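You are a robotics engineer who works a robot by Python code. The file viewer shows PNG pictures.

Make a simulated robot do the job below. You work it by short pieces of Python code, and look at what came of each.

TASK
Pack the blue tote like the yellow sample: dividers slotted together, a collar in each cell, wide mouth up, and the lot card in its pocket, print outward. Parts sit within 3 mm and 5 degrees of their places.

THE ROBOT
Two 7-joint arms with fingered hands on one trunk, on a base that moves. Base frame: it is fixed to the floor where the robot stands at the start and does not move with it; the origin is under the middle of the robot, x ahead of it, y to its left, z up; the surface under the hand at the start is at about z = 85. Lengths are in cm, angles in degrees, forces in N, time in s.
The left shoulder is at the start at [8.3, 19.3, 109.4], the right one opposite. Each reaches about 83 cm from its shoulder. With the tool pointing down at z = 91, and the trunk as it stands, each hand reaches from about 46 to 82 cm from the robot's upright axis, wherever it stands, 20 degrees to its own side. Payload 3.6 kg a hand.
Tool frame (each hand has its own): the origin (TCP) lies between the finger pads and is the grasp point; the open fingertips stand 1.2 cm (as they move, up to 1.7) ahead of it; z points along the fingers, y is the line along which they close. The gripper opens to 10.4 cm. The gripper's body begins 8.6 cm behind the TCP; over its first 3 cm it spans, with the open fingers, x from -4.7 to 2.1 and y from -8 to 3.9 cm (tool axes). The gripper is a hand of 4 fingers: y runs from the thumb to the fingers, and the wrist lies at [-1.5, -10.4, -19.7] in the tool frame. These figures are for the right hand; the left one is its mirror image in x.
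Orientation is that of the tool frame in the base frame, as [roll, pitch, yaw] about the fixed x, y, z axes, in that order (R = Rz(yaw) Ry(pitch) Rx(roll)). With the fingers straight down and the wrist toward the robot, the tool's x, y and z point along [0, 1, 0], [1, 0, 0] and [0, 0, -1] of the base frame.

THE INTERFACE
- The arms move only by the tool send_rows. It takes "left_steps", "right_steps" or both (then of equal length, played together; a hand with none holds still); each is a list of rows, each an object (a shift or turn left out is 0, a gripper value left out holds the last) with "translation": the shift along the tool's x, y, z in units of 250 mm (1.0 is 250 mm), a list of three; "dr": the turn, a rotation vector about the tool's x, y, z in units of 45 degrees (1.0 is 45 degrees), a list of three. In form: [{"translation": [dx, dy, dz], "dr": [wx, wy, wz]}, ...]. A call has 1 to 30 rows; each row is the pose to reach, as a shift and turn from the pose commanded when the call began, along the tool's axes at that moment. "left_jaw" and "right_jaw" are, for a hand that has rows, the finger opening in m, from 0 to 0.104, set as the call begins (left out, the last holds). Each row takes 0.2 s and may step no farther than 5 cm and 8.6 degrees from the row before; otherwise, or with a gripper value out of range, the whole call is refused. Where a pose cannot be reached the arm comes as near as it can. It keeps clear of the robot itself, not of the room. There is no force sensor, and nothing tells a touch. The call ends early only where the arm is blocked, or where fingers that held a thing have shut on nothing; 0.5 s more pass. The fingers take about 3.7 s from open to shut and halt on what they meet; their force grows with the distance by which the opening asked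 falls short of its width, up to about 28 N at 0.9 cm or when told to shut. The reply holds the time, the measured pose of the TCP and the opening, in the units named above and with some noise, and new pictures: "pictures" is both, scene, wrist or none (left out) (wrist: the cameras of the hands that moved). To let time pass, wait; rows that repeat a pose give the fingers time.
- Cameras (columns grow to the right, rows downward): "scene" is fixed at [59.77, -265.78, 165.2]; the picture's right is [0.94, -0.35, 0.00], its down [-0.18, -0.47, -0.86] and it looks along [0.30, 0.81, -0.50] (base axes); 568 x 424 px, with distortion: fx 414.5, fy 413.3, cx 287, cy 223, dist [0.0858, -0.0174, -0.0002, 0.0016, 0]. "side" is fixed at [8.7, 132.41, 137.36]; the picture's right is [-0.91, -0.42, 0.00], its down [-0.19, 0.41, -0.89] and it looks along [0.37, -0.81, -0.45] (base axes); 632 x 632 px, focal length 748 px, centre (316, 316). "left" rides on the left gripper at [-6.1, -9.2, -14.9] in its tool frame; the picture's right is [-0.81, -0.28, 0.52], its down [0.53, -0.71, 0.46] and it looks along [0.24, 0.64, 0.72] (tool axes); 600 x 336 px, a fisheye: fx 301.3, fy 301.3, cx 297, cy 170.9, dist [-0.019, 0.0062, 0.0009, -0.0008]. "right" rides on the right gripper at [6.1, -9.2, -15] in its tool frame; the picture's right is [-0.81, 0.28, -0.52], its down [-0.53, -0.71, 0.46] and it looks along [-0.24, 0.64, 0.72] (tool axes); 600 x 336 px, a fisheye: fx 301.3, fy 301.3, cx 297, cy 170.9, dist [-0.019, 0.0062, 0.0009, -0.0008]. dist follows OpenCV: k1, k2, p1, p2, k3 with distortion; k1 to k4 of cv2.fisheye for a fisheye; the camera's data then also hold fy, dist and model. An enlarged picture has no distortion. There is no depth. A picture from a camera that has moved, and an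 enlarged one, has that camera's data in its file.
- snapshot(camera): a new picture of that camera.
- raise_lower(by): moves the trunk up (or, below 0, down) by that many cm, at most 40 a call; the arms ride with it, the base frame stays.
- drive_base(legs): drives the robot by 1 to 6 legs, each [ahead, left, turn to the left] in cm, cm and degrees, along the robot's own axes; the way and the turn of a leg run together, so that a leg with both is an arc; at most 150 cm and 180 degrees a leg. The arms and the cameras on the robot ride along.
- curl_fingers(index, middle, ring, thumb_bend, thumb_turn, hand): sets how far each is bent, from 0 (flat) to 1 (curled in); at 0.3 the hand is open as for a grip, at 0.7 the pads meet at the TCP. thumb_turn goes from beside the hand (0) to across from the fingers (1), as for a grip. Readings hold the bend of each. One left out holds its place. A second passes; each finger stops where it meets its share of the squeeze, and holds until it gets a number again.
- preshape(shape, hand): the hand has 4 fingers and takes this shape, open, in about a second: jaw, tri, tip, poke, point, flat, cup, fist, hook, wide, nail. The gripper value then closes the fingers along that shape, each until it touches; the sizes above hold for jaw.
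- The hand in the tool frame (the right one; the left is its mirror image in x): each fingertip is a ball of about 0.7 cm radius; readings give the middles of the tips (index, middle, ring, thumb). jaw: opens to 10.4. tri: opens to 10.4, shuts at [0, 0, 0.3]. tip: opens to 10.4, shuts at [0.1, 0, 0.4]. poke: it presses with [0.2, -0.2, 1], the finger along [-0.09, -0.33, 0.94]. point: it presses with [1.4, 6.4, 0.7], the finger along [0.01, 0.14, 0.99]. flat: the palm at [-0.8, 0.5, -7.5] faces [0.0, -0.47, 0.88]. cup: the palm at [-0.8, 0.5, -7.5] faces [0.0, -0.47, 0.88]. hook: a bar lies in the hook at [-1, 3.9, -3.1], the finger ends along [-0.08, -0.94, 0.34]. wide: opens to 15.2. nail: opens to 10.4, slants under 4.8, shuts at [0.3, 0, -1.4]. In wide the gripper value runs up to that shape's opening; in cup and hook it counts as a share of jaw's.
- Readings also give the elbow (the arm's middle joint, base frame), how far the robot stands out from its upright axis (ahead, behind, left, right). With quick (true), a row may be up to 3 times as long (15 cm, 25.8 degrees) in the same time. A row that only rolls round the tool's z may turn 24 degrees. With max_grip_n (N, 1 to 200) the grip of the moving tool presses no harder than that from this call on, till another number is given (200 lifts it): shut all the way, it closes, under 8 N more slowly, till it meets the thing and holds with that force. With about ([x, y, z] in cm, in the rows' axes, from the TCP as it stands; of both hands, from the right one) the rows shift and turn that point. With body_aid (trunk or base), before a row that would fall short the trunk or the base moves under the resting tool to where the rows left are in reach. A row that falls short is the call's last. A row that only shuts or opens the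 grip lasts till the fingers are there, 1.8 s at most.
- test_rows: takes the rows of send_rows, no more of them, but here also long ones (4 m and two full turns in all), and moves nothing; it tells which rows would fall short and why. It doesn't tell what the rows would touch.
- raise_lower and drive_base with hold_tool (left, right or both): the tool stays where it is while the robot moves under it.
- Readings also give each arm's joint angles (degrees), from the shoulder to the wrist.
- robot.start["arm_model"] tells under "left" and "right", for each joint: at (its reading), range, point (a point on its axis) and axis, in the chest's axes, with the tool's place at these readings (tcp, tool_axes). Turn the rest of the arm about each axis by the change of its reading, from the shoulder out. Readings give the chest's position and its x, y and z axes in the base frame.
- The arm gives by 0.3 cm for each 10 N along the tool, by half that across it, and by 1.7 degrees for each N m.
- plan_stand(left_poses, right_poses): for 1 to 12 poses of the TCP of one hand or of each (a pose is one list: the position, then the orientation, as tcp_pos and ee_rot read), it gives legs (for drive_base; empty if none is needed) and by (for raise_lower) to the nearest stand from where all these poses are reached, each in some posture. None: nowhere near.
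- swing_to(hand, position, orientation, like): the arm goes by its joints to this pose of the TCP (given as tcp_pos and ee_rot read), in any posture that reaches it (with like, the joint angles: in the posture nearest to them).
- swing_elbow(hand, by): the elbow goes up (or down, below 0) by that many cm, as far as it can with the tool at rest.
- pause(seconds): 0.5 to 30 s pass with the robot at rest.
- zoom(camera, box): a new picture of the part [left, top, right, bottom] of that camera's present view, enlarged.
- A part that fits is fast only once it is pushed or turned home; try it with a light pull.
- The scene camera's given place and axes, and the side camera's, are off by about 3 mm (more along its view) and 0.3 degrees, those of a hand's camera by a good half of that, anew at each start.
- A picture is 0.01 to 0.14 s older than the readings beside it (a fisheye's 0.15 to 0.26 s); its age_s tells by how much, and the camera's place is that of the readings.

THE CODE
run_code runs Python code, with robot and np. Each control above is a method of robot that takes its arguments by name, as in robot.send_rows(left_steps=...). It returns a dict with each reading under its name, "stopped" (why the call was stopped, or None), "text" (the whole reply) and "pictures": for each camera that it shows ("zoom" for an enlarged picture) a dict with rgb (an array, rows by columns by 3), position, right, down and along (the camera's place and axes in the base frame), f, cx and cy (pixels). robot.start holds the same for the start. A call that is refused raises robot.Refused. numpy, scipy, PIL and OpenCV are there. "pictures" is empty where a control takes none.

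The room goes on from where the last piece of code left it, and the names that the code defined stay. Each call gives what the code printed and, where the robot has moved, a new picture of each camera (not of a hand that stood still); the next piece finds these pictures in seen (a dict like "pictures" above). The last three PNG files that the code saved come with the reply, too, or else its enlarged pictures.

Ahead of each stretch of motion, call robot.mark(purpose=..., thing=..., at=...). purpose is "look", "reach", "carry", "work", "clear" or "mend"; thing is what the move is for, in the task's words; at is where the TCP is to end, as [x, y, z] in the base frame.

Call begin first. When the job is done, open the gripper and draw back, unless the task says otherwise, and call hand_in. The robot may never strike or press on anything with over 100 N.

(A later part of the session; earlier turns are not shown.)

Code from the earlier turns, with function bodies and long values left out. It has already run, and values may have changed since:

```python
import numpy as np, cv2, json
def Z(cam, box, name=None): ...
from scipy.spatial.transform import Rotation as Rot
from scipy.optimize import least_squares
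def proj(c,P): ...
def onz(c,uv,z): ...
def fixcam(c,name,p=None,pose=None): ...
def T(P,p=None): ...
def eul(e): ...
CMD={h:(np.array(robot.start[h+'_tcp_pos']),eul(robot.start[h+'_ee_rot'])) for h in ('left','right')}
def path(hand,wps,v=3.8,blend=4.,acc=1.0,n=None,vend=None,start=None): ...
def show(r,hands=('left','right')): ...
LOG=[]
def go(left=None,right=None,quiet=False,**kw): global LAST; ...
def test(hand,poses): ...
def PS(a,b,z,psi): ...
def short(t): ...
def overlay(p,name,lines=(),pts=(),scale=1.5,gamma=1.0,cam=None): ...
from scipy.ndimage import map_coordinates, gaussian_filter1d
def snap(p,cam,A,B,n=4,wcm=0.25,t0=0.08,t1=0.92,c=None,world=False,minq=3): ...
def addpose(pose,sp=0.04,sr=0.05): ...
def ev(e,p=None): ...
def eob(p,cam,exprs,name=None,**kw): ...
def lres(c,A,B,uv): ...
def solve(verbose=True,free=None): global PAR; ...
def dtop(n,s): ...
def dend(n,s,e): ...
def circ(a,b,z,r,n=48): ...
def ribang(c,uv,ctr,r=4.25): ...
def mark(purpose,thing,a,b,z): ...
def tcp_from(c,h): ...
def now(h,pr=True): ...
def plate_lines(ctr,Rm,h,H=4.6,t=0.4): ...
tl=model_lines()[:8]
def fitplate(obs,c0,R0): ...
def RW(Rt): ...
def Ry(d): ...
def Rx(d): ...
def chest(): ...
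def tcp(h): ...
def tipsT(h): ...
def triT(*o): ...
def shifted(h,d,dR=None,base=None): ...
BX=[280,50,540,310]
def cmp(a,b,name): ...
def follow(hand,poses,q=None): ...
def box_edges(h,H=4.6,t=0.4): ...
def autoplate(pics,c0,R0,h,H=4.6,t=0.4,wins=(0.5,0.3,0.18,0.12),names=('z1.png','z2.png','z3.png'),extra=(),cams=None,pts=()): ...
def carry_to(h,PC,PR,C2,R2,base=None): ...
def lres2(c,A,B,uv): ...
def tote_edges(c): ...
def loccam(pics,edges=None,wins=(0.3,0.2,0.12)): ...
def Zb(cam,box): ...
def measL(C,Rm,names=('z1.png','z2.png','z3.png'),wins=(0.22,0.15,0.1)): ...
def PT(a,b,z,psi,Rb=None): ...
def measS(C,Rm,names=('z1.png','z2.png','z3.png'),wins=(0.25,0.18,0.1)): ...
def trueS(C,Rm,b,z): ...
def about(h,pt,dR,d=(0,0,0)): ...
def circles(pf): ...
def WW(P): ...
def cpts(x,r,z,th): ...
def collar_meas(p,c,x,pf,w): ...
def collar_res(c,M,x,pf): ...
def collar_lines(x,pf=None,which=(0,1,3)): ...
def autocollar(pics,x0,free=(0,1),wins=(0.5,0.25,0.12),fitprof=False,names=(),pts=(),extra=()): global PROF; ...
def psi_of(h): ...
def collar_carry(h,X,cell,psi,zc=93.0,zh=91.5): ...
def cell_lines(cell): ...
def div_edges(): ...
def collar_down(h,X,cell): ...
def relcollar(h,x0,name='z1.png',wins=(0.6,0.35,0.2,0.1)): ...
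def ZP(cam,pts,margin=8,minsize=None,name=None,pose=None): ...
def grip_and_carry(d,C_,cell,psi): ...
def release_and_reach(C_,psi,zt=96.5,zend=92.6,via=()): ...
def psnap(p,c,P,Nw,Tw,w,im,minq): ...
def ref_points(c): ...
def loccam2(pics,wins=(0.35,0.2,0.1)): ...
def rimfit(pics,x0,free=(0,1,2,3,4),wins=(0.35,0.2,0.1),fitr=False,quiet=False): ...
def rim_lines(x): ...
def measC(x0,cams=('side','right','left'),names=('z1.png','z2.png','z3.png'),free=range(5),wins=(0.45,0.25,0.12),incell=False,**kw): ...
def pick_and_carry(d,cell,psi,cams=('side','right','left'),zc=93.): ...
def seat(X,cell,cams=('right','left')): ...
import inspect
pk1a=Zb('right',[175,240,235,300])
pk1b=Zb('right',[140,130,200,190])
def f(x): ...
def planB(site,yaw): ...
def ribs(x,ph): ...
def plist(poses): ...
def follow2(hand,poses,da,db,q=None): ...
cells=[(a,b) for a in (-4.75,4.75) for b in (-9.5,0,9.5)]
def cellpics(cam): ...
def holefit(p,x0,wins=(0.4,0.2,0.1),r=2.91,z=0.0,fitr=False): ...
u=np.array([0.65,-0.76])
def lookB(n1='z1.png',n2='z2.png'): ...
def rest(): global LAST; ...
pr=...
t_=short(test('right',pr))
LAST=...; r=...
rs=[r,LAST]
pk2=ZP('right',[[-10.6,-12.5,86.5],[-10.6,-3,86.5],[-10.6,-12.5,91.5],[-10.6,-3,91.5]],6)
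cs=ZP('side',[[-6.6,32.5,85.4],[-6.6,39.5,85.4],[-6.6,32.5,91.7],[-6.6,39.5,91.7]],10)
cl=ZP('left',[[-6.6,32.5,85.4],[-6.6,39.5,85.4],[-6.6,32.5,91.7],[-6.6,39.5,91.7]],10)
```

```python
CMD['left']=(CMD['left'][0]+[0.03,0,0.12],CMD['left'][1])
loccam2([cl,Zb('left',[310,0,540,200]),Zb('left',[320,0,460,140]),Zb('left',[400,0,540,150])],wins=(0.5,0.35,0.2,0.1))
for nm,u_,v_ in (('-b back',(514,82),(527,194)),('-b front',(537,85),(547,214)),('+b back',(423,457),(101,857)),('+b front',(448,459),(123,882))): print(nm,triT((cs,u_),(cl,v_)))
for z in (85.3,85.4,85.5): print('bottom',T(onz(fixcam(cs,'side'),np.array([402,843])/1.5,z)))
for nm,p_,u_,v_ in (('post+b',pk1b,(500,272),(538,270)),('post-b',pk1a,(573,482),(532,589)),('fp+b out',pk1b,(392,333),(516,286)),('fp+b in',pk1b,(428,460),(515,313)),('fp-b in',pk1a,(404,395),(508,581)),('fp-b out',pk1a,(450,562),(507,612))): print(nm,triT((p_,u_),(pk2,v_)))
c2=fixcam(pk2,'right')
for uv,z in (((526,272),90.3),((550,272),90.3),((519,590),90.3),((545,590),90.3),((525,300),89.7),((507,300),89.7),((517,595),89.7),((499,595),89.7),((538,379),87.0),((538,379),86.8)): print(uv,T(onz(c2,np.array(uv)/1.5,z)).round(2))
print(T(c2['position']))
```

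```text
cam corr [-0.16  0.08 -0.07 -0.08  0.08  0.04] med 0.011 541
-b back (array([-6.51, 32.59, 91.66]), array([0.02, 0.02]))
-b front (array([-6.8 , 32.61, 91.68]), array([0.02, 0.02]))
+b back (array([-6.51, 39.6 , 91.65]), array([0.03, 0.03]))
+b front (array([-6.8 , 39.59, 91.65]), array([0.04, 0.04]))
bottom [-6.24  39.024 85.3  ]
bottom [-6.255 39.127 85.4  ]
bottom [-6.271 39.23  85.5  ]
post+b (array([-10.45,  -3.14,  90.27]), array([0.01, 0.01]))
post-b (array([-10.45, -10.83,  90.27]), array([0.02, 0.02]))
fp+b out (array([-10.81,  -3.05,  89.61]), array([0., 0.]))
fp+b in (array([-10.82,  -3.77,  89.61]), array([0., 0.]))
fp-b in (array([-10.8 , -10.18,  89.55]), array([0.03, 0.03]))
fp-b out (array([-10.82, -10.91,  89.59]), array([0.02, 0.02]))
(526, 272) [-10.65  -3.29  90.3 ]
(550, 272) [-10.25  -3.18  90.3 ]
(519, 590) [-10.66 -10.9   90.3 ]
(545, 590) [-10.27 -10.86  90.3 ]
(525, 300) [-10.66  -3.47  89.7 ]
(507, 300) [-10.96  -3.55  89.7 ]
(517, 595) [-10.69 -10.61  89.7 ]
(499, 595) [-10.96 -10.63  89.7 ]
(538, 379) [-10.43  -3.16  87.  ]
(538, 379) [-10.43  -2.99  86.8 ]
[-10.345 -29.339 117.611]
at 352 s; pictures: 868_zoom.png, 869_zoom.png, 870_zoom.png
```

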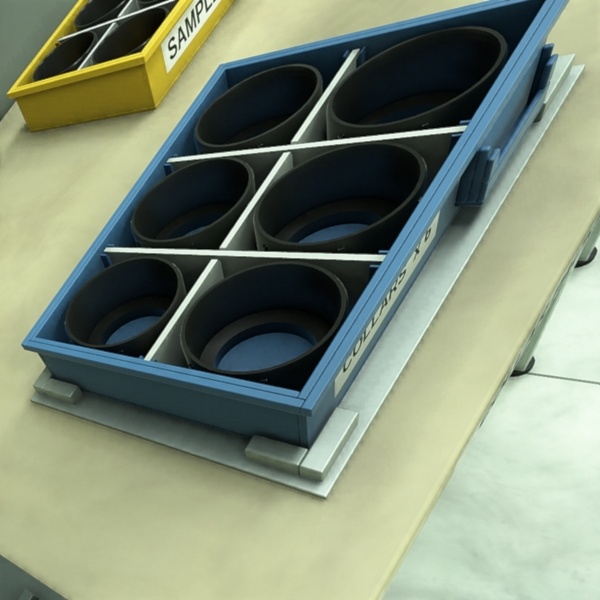

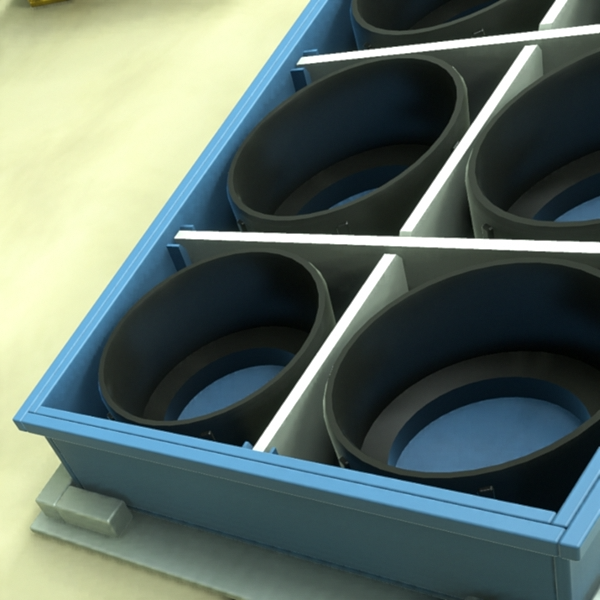

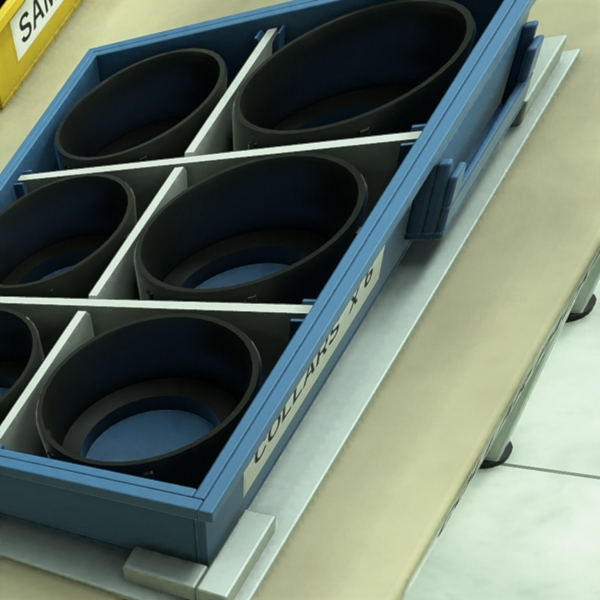

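```python
import linecache
ks=[k for k in linecache.cache if k.startswith('code')]
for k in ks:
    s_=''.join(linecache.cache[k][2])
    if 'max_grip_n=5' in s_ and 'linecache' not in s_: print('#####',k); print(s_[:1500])
pz=Zb('right',[103,70,143,110]); pz['pose']=pk2['pose']; overlay(pz,'z1.png',gamma=0.8)
pz2=Zb('right',[96,122,136,162]); pz2['pose']=pk2['pose']; overlay(pz2,'z2.png',gamma=0.8)
for c_,r_ in LOG:
    if r_.get('left_shape')=='tri' and r_['left_opening']<2.5: print(r_['time'],r_['left_opening'],r_['left_fingertips'],T(r_['left_tcp_pos']).round(2))
```

```text
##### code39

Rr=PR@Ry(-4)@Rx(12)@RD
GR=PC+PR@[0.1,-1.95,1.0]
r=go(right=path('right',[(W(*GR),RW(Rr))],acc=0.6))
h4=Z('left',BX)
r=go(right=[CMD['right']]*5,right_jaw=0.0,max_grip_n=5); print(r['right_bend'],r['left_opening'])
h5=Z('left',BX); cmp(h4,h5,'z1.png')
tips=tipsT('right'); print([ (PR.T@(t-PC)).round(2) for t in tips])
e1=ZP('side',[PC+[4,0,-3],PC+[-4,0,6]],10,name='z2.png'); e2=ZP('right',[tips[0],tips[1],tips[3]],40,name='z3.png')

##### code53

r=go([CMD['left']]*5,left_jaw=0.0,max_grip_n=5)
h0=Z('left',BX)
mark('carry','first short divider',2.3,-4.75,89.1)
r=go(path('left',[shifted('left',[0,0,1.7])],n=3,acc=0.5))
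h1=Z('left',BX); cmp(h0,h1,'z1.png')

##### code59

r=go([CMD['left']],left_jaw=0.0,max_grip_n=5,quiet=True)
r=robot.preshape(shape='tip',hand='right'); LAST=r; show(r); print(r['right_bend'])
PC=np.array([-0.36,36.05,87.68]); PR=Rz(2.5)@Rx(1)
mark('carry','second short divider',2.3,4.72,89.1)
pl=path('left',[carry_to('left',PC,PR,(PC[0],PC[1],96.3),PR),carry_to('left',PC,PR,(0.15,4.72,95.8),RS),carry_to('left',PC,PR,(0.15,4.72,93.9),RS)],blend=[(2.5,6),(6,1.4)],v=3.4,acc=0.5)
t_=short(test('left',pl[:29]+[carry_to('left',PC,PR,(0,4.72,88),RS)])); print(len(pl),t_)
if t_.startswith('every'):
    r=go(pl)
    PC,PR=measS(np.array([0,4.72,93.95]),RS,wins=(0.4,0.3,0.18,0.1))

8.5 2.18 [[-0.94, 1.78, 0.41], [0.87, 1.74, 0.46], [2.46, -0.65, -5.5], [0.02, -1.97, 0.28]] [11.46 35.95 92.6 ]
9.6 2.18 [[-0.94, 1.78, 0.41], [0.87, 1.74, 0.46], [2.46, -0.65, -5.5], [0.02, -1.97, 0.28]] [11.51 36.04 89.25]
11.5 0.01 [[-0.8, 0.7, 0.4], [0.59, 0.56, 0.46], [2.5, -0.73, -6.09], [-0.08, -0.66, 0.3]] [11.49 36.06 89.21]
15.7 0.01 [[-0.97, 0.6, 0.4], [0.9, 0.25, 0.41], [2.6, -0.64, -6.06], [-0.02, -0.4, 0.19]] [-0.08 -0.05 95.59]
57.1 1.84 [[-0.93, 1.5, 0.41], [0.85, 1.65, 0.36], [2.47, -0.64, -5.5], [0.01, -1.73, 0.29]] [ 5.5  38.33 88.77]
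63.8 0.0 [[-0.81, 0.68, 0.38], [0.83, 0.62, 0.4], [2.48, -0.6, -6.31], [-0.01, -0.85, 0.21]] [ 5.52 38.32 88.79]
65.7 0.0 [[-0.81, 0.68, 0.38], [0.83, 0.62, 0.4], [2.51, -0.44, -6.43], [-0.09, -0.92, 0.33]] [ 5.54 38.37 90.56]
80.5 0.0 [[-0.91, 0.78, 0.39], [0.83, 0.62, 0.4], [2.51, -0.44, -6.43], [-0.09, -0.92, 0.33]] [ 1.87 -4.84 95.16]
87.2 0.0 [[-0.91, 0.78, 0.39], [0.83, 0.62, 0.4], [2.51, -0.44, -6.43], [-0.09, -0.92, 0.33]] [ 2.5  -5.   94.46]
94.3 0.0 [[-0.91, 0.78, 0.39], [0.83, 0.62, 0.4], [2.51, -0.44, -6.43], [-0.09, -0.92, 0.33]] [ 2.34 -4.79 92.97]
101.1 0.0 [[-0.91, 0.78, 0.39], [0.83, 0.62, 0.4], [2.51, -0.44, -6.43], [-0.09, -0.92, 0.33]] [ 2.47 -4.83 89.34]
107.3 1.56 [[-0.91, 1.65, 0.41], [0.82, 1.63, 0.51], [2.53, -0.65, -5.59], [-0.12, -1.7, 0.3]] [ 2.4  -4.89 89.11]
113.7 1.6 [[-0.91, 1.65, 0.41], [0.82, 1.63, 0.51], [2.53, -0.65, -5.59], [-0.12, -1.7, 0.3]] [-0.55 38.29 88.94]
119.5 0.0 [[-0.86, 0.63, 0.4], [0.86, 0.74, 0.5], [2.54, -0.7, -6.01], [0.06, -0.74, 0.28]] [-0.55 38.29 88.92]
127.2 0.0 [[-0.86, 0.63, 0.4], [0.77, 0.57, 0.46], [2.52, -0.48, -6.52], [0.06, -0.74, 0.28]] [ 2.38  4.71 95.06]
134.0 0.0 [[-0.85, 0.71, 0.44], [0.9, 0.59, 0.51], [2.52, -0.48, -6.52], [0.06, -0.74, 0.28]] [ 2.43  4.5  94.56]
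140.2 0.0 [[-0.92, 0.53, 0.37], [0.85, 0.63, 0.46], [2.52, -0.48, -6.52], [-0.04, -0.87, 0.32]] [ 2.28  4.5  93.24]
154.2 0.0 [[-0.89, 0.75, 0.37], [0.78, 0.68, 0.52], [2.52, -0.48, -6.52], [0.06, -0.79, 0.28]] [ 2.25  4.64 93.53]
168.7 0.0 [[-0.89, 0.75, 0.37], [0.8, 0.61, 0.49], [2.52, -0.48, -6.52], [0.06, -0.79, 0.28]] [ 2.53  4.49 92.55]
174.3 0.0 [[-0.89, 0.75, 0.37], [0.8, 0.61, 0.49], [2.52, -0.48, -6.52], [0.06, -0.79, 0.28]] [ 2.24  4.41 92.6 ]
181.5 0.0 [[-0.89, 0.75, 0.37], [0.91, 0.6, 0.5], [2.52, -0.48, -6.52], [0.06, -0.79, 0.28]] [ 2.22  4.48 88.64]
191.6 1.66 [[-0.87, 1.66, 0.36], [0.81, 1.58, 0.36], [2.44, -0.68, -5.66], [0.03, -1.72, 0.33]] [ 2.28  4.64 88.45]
at 352 s; pictures: z1.png, z2.png
```

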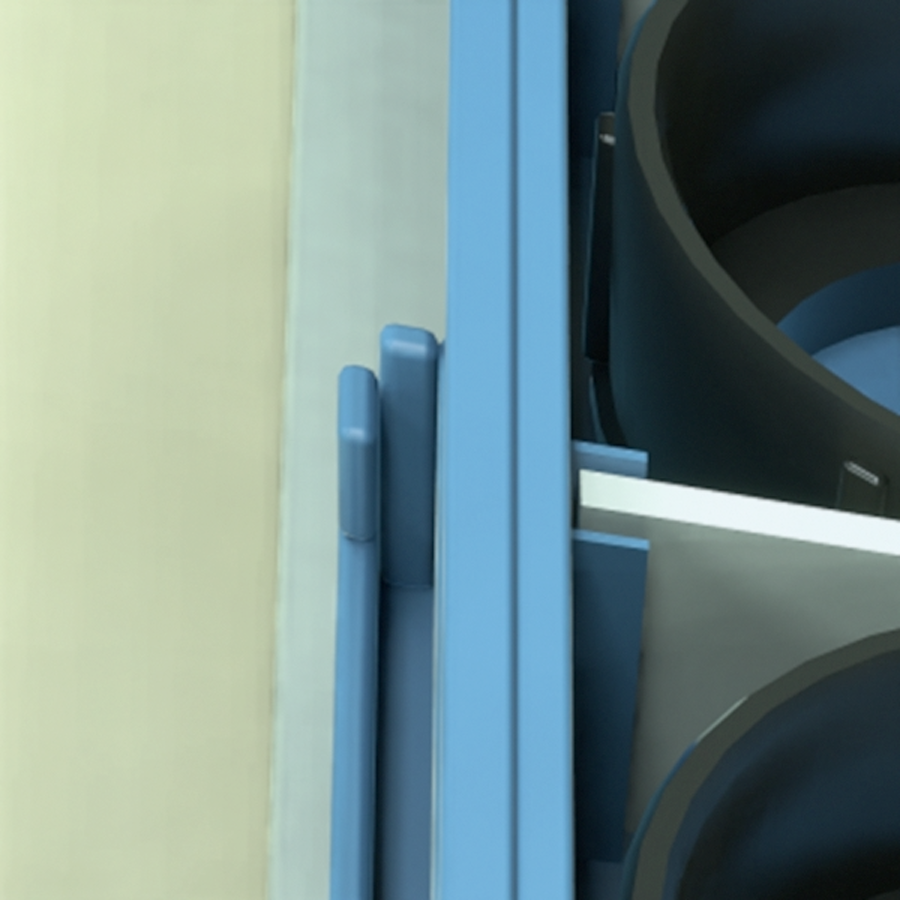

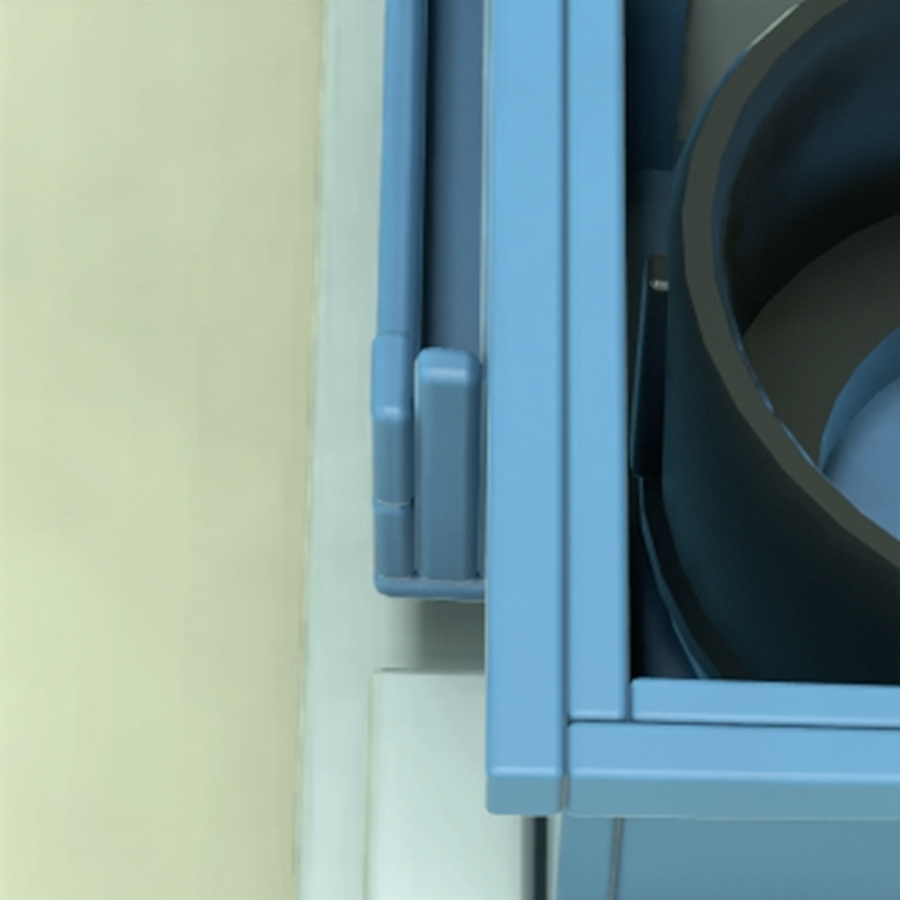

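```python
mark('reach','lot card',-6.55,36.1,90.95)
pl=path('left',[PT(-6.55,36.1,95.5,0),PT(-6.55,36.1,90.95,0)],blend=[(4,2.2)],v=2.2,acc=0.4)
t_=short(test('left',pl+[PT(-6.6,36,97,0),PT(-8,25,98,0),PT(-9,15,98,0),PT(-10,5,98,0),PT(-10.5,-7,97,0),PT(-10.5,-7,92.3,0)])); print(len(pl),t_)
if t_.startswith('every'):
    LAST=robot.preshape(shape='tri',hand='left')
    r=go(pl,left_jaw=0.018); rest()
    KC=np.array([-6.57,36.1,88.66]); KR=Ry(-1.7); KL=lambda c,R_: plate_lines(c,R_,3.5,6.0,0.3)
    cs=ZP('side',[[-6.6,32.5,85.4],[-6.6,39.5,85.4],[-6.6,32.5,93],[-6.6,39.5,91.7]],10); cl=ZP('left',[[-6.6,32.5,85.4],[-6.6,39.5,85.4],[-6.6,32.5,91.7],[-6.6,39.5,91.7]],20)
    overlay(cs,'z1.png',KL(KC,KR),pts=tipsT('left')); overlay(cl,'z2.png',KL(KC,KR),pts=tipsT('left')); print(np.round(tipsT('left'),2))
```

```text
16 every row is in reach
t 356.3 stopped None chest [-0.32, 12.96, 110.53]
  left tcp(T) [-6.47 36.04 91.07] rot [-0.1 -3.7  0.2] err [ 0.08 -0.06  0.12] [-0.1   0.3   0.21] open 1.56 q [-18.5, 91.5, 51.5, 78.1, 99.7, -50.3, -13.5] 
    tips [[-0.83, 1.6, 0.48], [0.89, 1.62, 0.42], [2.51, -0.68, -5.43], [0.05, -1.66, 0.23]] elbow [-46.2  29.6 109.7]
[[-4.85 35.23 90.68]
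 [-4.84 36.95 90.74]
 [-7.53 38.56 96.42]
 [-8.12 36.09 90.71]]
at 357 s; pictures: scene, left, side, z1.png, z2.png
```

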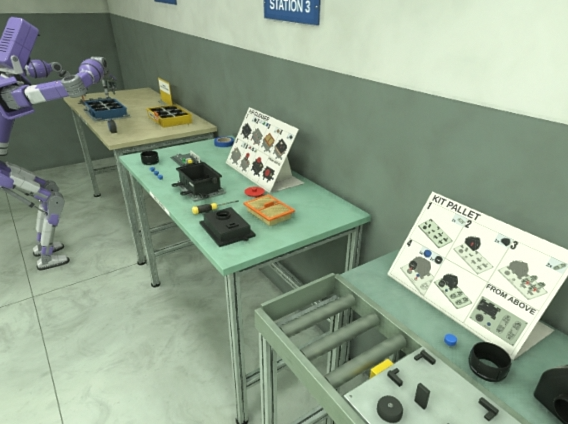

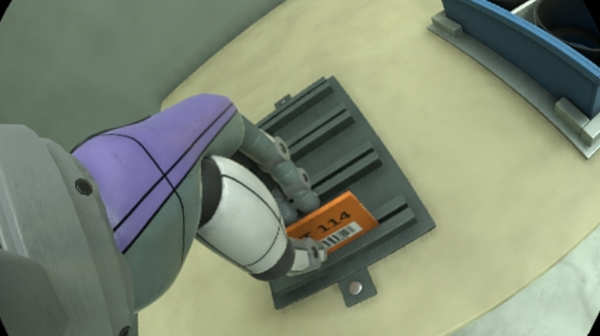

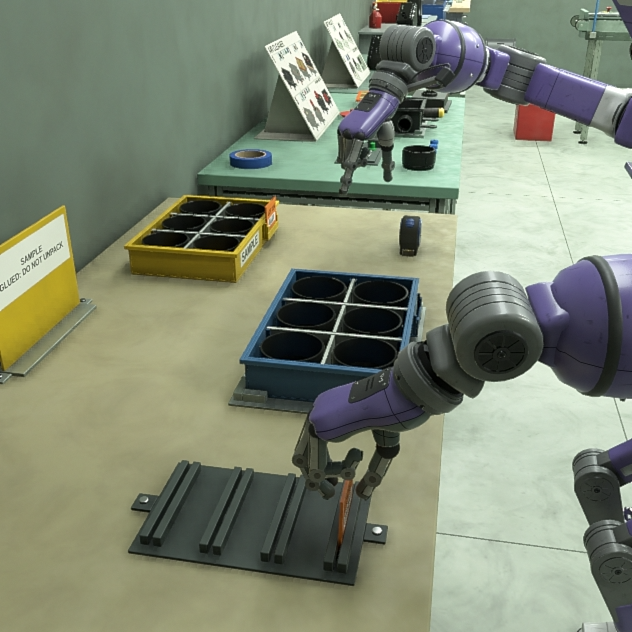

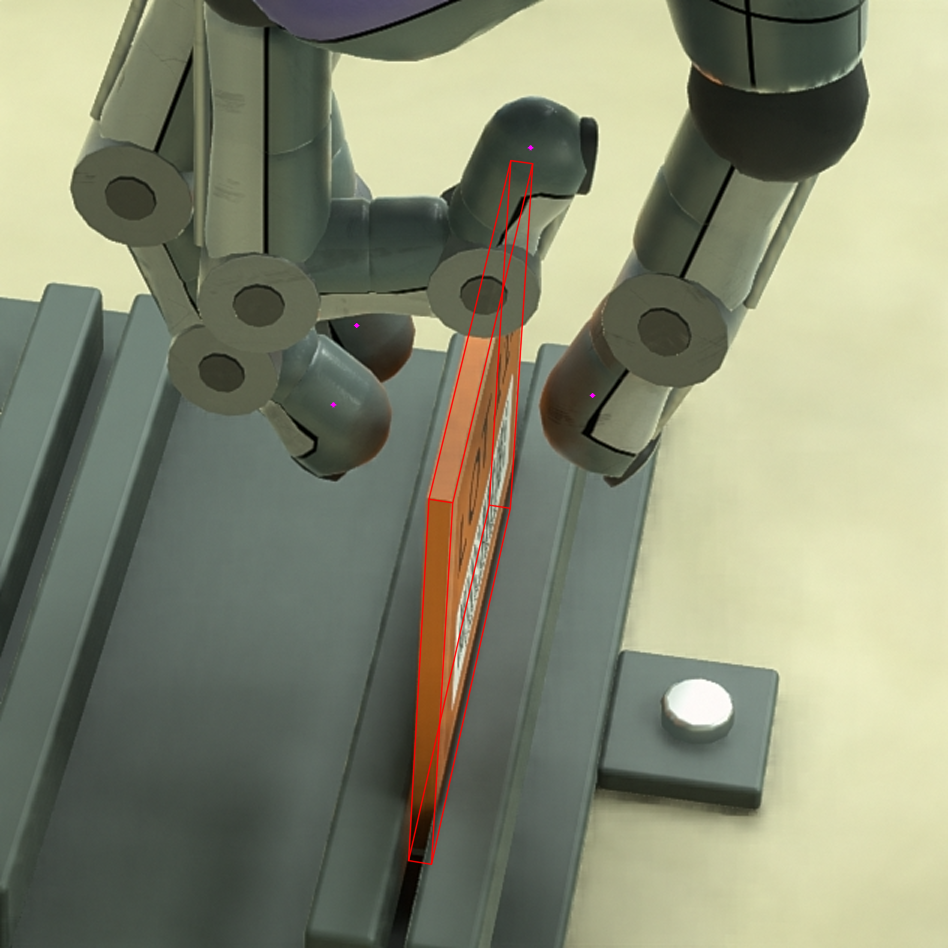

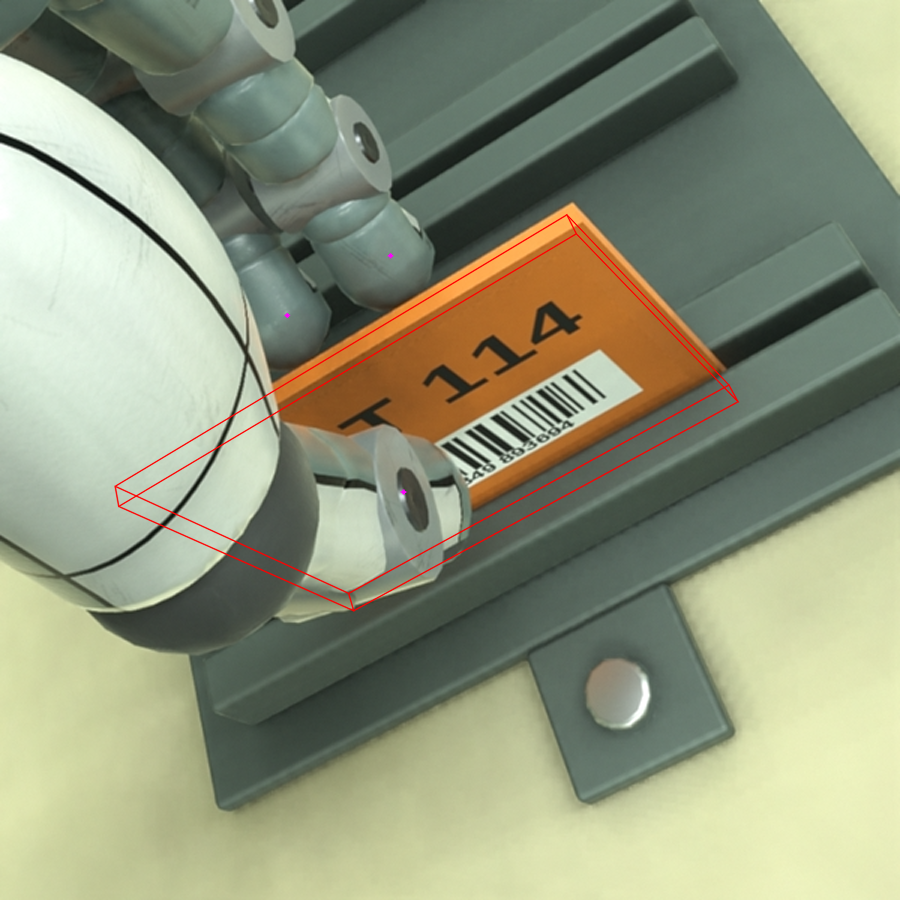

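```python
PS6=cellpics('side'); prev=[(-4.71,-9.56),(-4.63,0),(-4.86,9.5),(4.71,-9.43),(4.81,-0.1),(4.64,9.51)]
for c,p,x_ in zip(cells,PS6,prev): x=rimfit([p],[*x_,85.83,0,0],free=(0,1),wins=(0.2,0.1)); print('   off',(x[:2]-c).round(2))
r=go([CMD['left']]*2,left_jaw=0.0,max_grip_n=5)
h0=Z('left',BX)
mark('carry','lot card',-10.45,-7.0,92.5)
r=go(path('left',[shifted('left',[0,0,1.8])],n=3,acc=0.5)); rest()
h1=Z('left',BX); cmp(h0,h1,'z1.png')
def cardpts(c): return [np.array(c)+[0,y,z] for y in (-3.6,3.6) for z in (-3.1,3.1)]
c0=np.array([-6.5,36.1,90.5]); cs=ZP('side',cardpts(c0),10); cl=ZP('left',cardpts(c0),10)
KC,KR=autoplate([cs,cl],c0,np.eye(3),3.5,H=5.9,t=0.3,wins=(0.3,0.18,0.1),names=('z2.png','z3.png'))
```

```text
rim: base [-4.72 -9.57 85.83] top ctr [-4.72 -9.57] tilt [0. 0.] r 3.93 med 0.004 74
   off [ 0.03 -0.07]
rim: base [-4.62 -0.01 85.83] top ctr [-4.62 -0.01] tilt [0. 0.] r 3.93 med 0.004 74
   off [ 0.13 -0.01]
rim: base [-4.84  9.49 85.83] top ctr [-4.84  9.49] tilt [0. 0.] r 3.93 med 0.003 74
   off [-0.09 -0.01]
rim: base [ 4.71 -9.44 85.83] top ctr [ 4.71 -9.44] tilt [0. 0.] r 3.93 med 0.002 74
   off [-0.04  0.06]
rim: base [ 4.81 -0.09 85.83] top ctr [ 4.81 -0.09] tilt [0. 0.] r 3.93 med 0.002 74
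   off [ 0.06 -0.09]
rim: base [ 4.66  9.52 85.83] top ctr [4.66 9.52] tilt [0. 0.] r 3.93 med 0.003 74
   off [-0.09  0.02]
t 358.3 stopped None chest [-0.12, 12.93, 110.46]
  left tcp(T) [-6.46 36.03 91.11] rot [ 0.  -3.8  0.2] err [ 0.09 -0.07  0.16] [-0.    0.2   0.21] open 0.01 q [-18.5, 91.5, 51.6, 78.2, 99.7, -50.3, -13.5] 
    tips [[-0.73, 0.33, 0.45], [0.88, 0.4, 0.31], [2.53, -0.72, -6.17], [0.0, -1.05, 0.28]] elbow [-46.2  29.6 109.7]
t 359.3 stopped None chest [-0.11, 12.95, 110.46]
  left tcp(T) [-6.55 36.15 92.72] rot [ 0.  -3.8  0.2] err [ 0.    0.05 -0.03] [-0.    0.2   0.21] open 0.01 q [-16.6, 91.5, 52.7, 78.0, 98.8, -53.3, -13.0] 
    tips [[-0.73, 0.33, 0.45], [0.94, 0.48, 0.36], [2.57, -0.48, -6.47], [0.0, -1.05, 0.28]] elbow [-46.   29.8 109.9]
ctr [-6.5 36.2 90.4] rot xyz [-5.43 -1.68  3.82] med res 0.031 82
at 360 s; pictures: scene, left, side, z1.png, z2.png, z3.png
```

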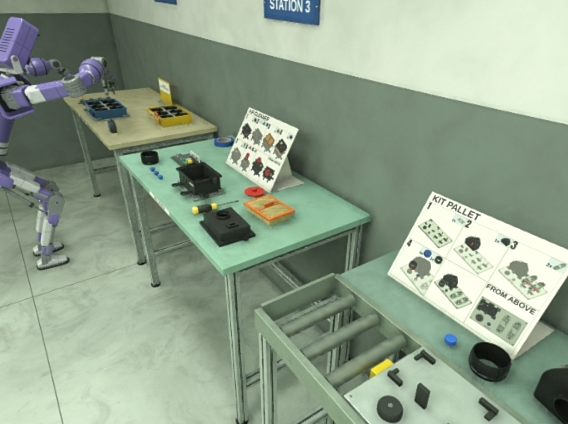

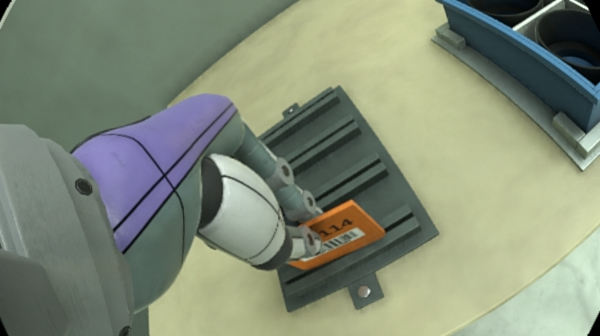

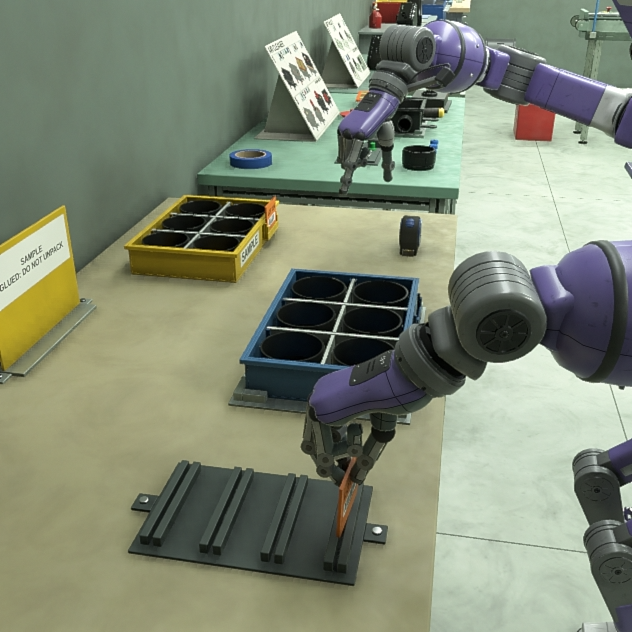

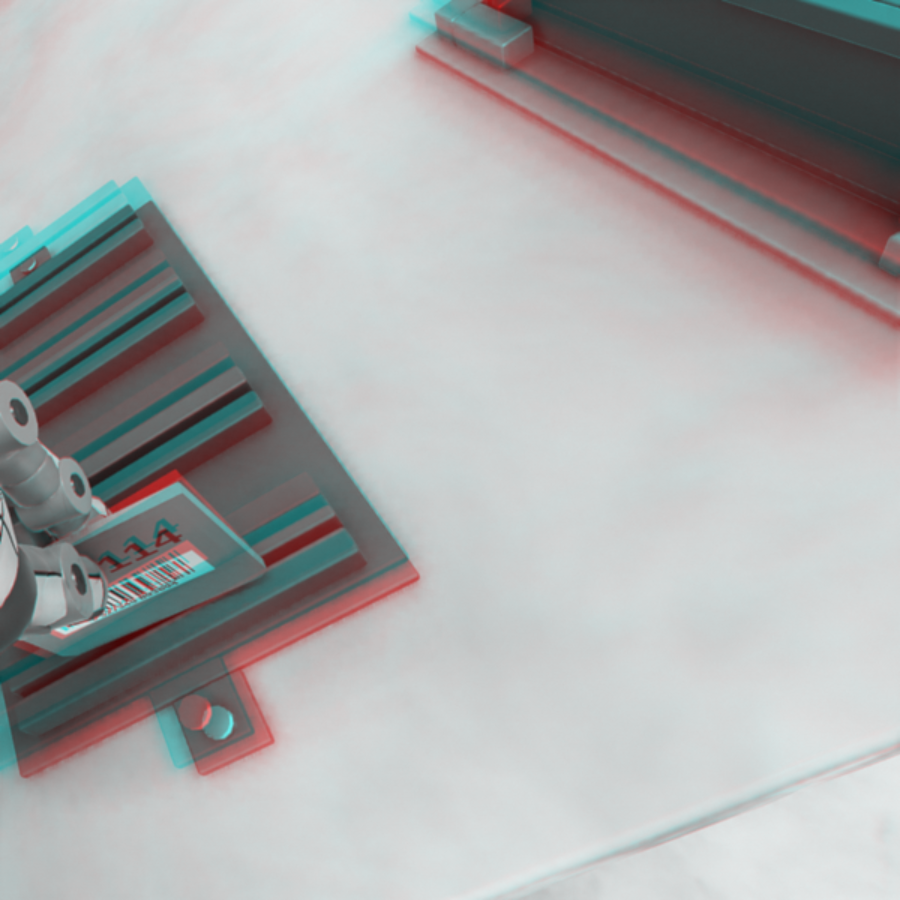

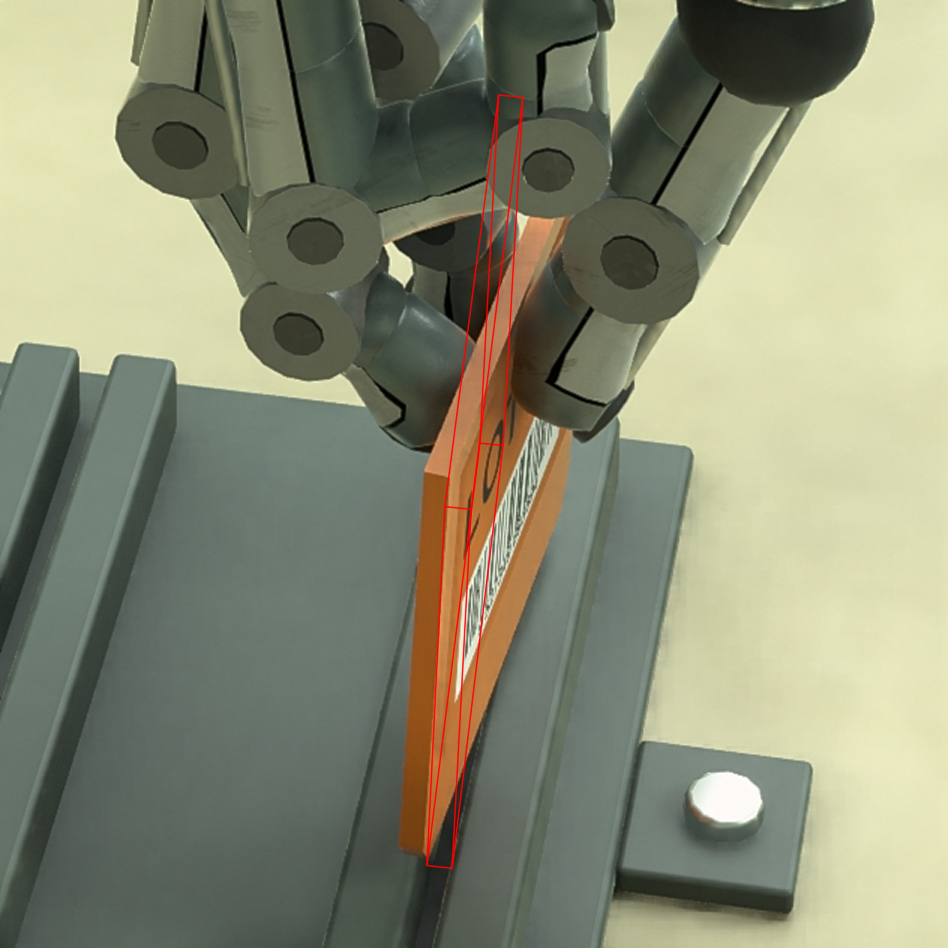

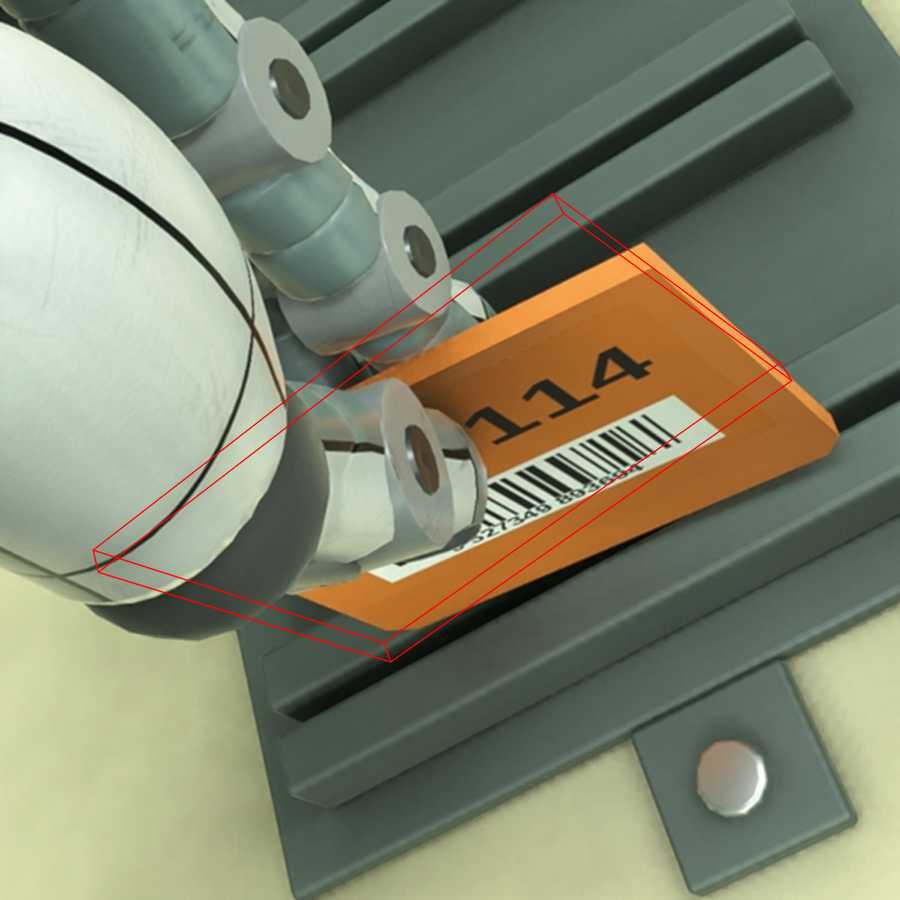

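```python
KD=[6.0,0.3]
def cardV(x,d=None):
    H,ch=d if d is not None else KD
    pol=[(-3.5,3),(3.5,3),(3.5,3-H+ch),(3.5-ch,3-H),(-3.5+ch,3-H),(-3.5,3-H+ch)]
    V=np.array([(s*0.15,y,z) for s in (-1,1) for y,z in pol]); return V@Rot.from_rotvec(x[3:6]).as_matrix().T+x[:3]
CE=[(i+o,(i+1)%6+o) for o in (0,6) for i in range(6)]+[(i,i+6) for i in range(6)]
def cardL(x): V=cardV(x); return [(V[i],V[j]) for i,j in CE]
def cardfit(pics,x0,wins=(0.5,0.25,0.12,0.07),fitd=False,names=('z1.png','z2.png','z3.png'),extra=(),wt=None):
    x=np.r_[np.array(x0,float)[:6],KD]; cams=[fixcam(p,p['cam']) for p in pics]; nf=8 if fitd else 6; wt=wt or [1]*len(pics)
    for w in wins:
        M=[]
        for ip,(p,c) in enumerate(zip(pics,cams)):
            im=p['rgb'][...,0].astype(float)-p['rgb'][...,1]; V=WW(cardV(x,x[6:])); U=proj(c,V); hull=cv2.convexHull(U.astype(np.float32),returnPoints=False).ravel()
            for i,j in zip(hull,np.roll(hull,-1)):
                L=np.linalg.norm(U[j]-U[i])
                if L<6: continue
                tg=(U[j]-U[i])/L; n=np.array([-tg[1],tg[0]]); n*=np.sign(n@(U[i]-U.mean(0))); sc=c['f']/((V[i]-c['position'])@c['along']); ww=max(3,w*sc); got=[]
                for t in (np.linspace(4/L,1-4/L,int(min(25,L/8))) if L>20 else [0.5]):
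                    q=U[i]+t*(U[j]-U[i])
                    if not(ww+5<q[0]<im.shape[1]-ww-5 and ww+5<q[1]<im.shape[0]-ww-5): continue
                    s=np.arange(-ww-6,ww+6,0.25); l=np.arange(-2,3)
                    pr=map_coordinates(im,[q[1]+s[:,None]*n[1]+l*tg[1]-.5,q[0]+s[:,None]*n[0]+l*tg[0]-.5],order=1).mean(1)
                    g=-gaussian_filter1d(pr,4,order=1); g[np.abs(s)>ww]=0; k=g.argmax()
                    if abs(s[k])>ww-0.5 or pr[k-14]<30 or pr[k+14]>22: continue
                    got.append(q+s[k]*n)
                if got: M.append((ip,i,j,np.array(got),sc/wt[ip]))
        v0=x[:nf].copy()
        def f(v):
            y=x.copy(); y[:nf]=v; V=WW(cardV(y,y[6:])); Us=[proj(c,V) for c in cams]; o=[]
            for ip,i,j,q,sc in M:
                U=Us[ip]; tg=U[j]-U[i]; tg/=np.linalg.norm(tg); o.append(((q-U[i])@[-tg[1],tg[0]])/sc)
            return np.concatenate(o+[0.02*(v-v0)])
        s=least_squares(f,v0,loss='cauchy',f_scale=w/4); x[:nf]=s.x
    V=cardV(x,x[6:])
    print('card ctr',x[:3].round(2),'rot',np.degrees(x[3:6]).round(1),'dims',x[6:].round(2),'med',np.median(np.abs(s.fun)).round(3),[sum(len(m[3]) for m in M if m[0]==i) for i in range(len(pics))],'\n   bottom +b',((V[3]+V[9])/2).round(2),'-b',((V[4]+V[10])/2).round(2),'top',V[[0,1,6,7]].mean(0).round(2))
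    if fitd: KD[:]=x[6:]
    for p,n in zip(pics,names):
        if n: overlay(p,n,cardL(x)+list(extra))
    return x[:6]
K=cardfit([cs,cl],[-6.65,36.1,90.3,0,np.radians(-2),np.radians(-6)],fitd=True)
```

```text
card ctr [-6.76 35.82 90.19] rot [-1.8 -2.3 -6.1] dims [6.18 0.36] med 0.009 [73, 72] 
   bottom +b [-6.3  38.84 86.92] -b [-6.98 32.6  87.11] top [-6.87 35.92 93.18]
at 360 s; pictures: z1.png, z2.png
```

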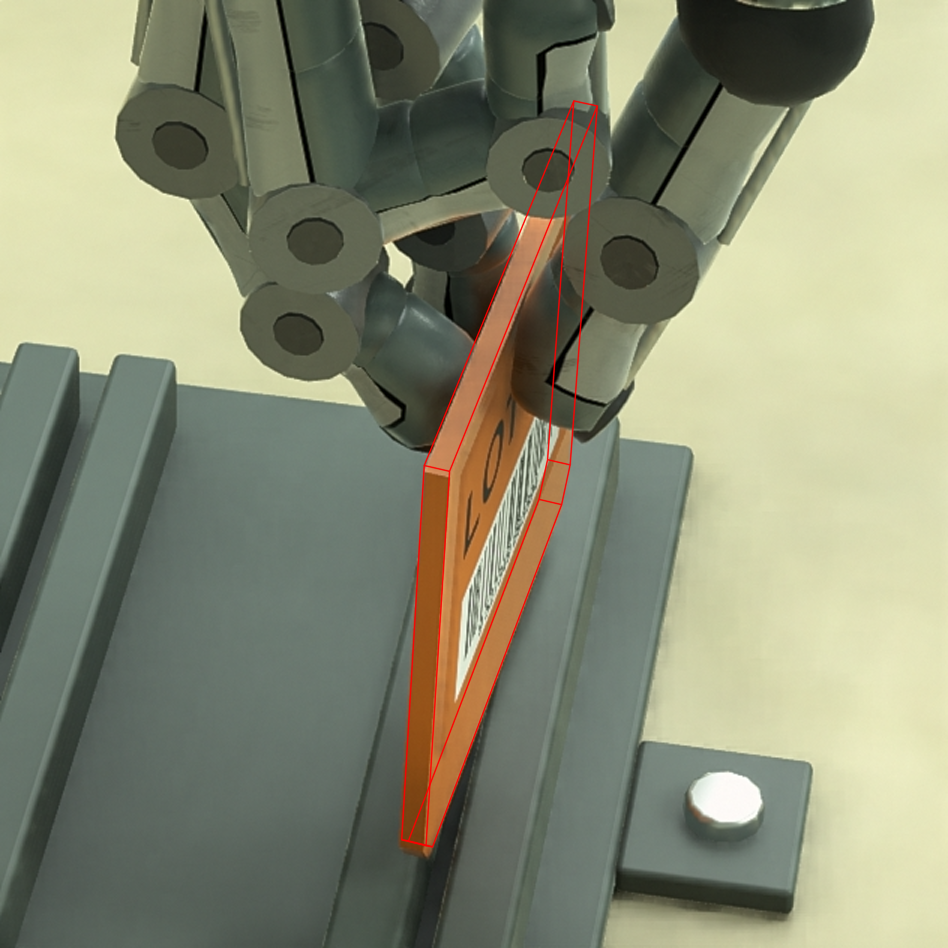

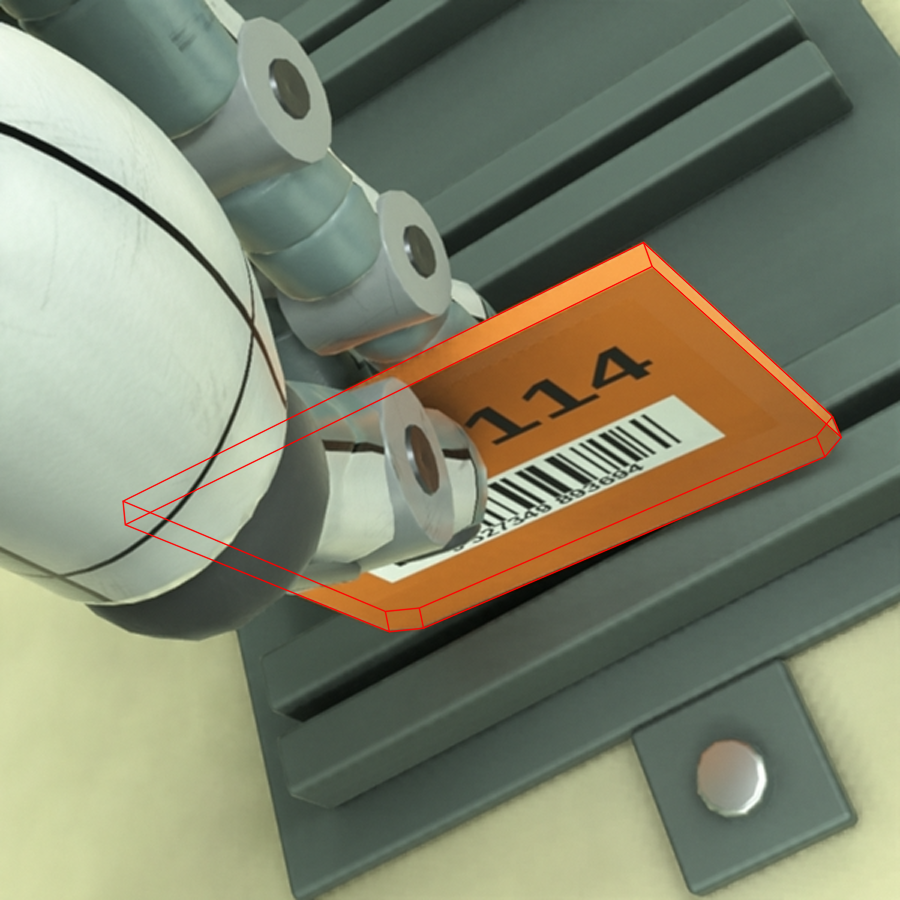

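```python
KR=Rot.from_rotvec(K[3:]).as_matrix(); KC=K[:3]+[0,0.08,0.05]; RK=Ry(-1.5)
pl=path('left',[carry_to('left',KC,KR,(KC[0]-0.3,KC[1]-2,96.4),KR),carry_to('left',KC,KR,(-10.65,-7.0,96.4),RK),carry_to('left',KC,KR,(-10.65,-7.0,94.7),RK)],blend=[(3.5,6),(6,1.4)],v=3.4,acc=0.5)
t_=short(test('left',pl[:29]+[carry_to('left',KC,KR,(-10.45,-7,90.1),np.eye(3))])); print(len(pl),t_)
PKL=[((a,b,z0),(a,b,z1)) for a in (-10.25,-10.67) for b in (-3.33,-10.65) for z0,z1 in ((87,90.3),)]+[((-10.25,-3.33,90.3),(-10.25,-10.65,90.3)),((-10.67,-3.33,89.6),(-10.67,-10.65,89.6))]
def measK(x0,wins=(0.5,0.25,0.12,0.07),cams=('right','left','side'),**kw):
    pics=[]
    for cam in cams:
        p=ZP(cam,cardpts(x0[:3])+[[-10.6,-11,89.5],[-10.6,-3,89.5]],8); pics.append(p)
        if cam=='right': loccam2([p,Zb('right',[100,0,300,200]),Zb('right',[100,90,210,200]),Zb('right',[120,0,230,110])],wins=(0.35,0.2,0.1))
        if cam=='left': loccam2([p,Zb('left',[170,30,440,300]),Zb('left',[260,50,430,220])],wins=(0.5,0.35,0.2,0.1))
    return cardfit(pics,x0,wins=wins,extra=PKL+tl,**kw),pics
if t_.startswith('every'):
    r=go(pl); rest()
    K,pk=measK(np.array([-10.65,-7,94.7,0,np.radians(-1.5),0]))
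```

```text
21 every row is in reach
t 364.4 stopped None chest [-0.11, 12.95, 110.43]
  left tcp(T) [-10.6   -6.9   97.25] rot [ 1.5 -3.3  6.2] err [-0.18 -0.04  0.03] [-0.26 -0.01  0.18] open 0.01 q [-19.1, 131.9, 63.9, 134.0, 68.8, -76.7, 93.7] 
    tips [[-0.73, 0.33, 0.45], [0.9, 0.47, 0.35], [2.57, -0.48, -6.47], [0.0, -1.05, 0.28]] elbow [-30.8  19.8 122.4]
cam corr [-0.01  0.    0.16  0.01 -0.21  0.13] med 0.015 436
cam corr [-0.19  0.08 -0.12 -0.13  0.09 -0.06] med 0.011 272
card ctr [-10.74  -6.93  94.83] rot [ 1.2 -2.3  0.7] dims [6.18 0.36] med 0.008 [50, 68, 84] 
   bottom +b [-10.65  -3.73  91.72] -b [-10.57 -10.    91.59] top [-10.86  -7.    97.83]
at 365 s; pictures: scene, left, side, z1.png, z2.png, z3.png
```

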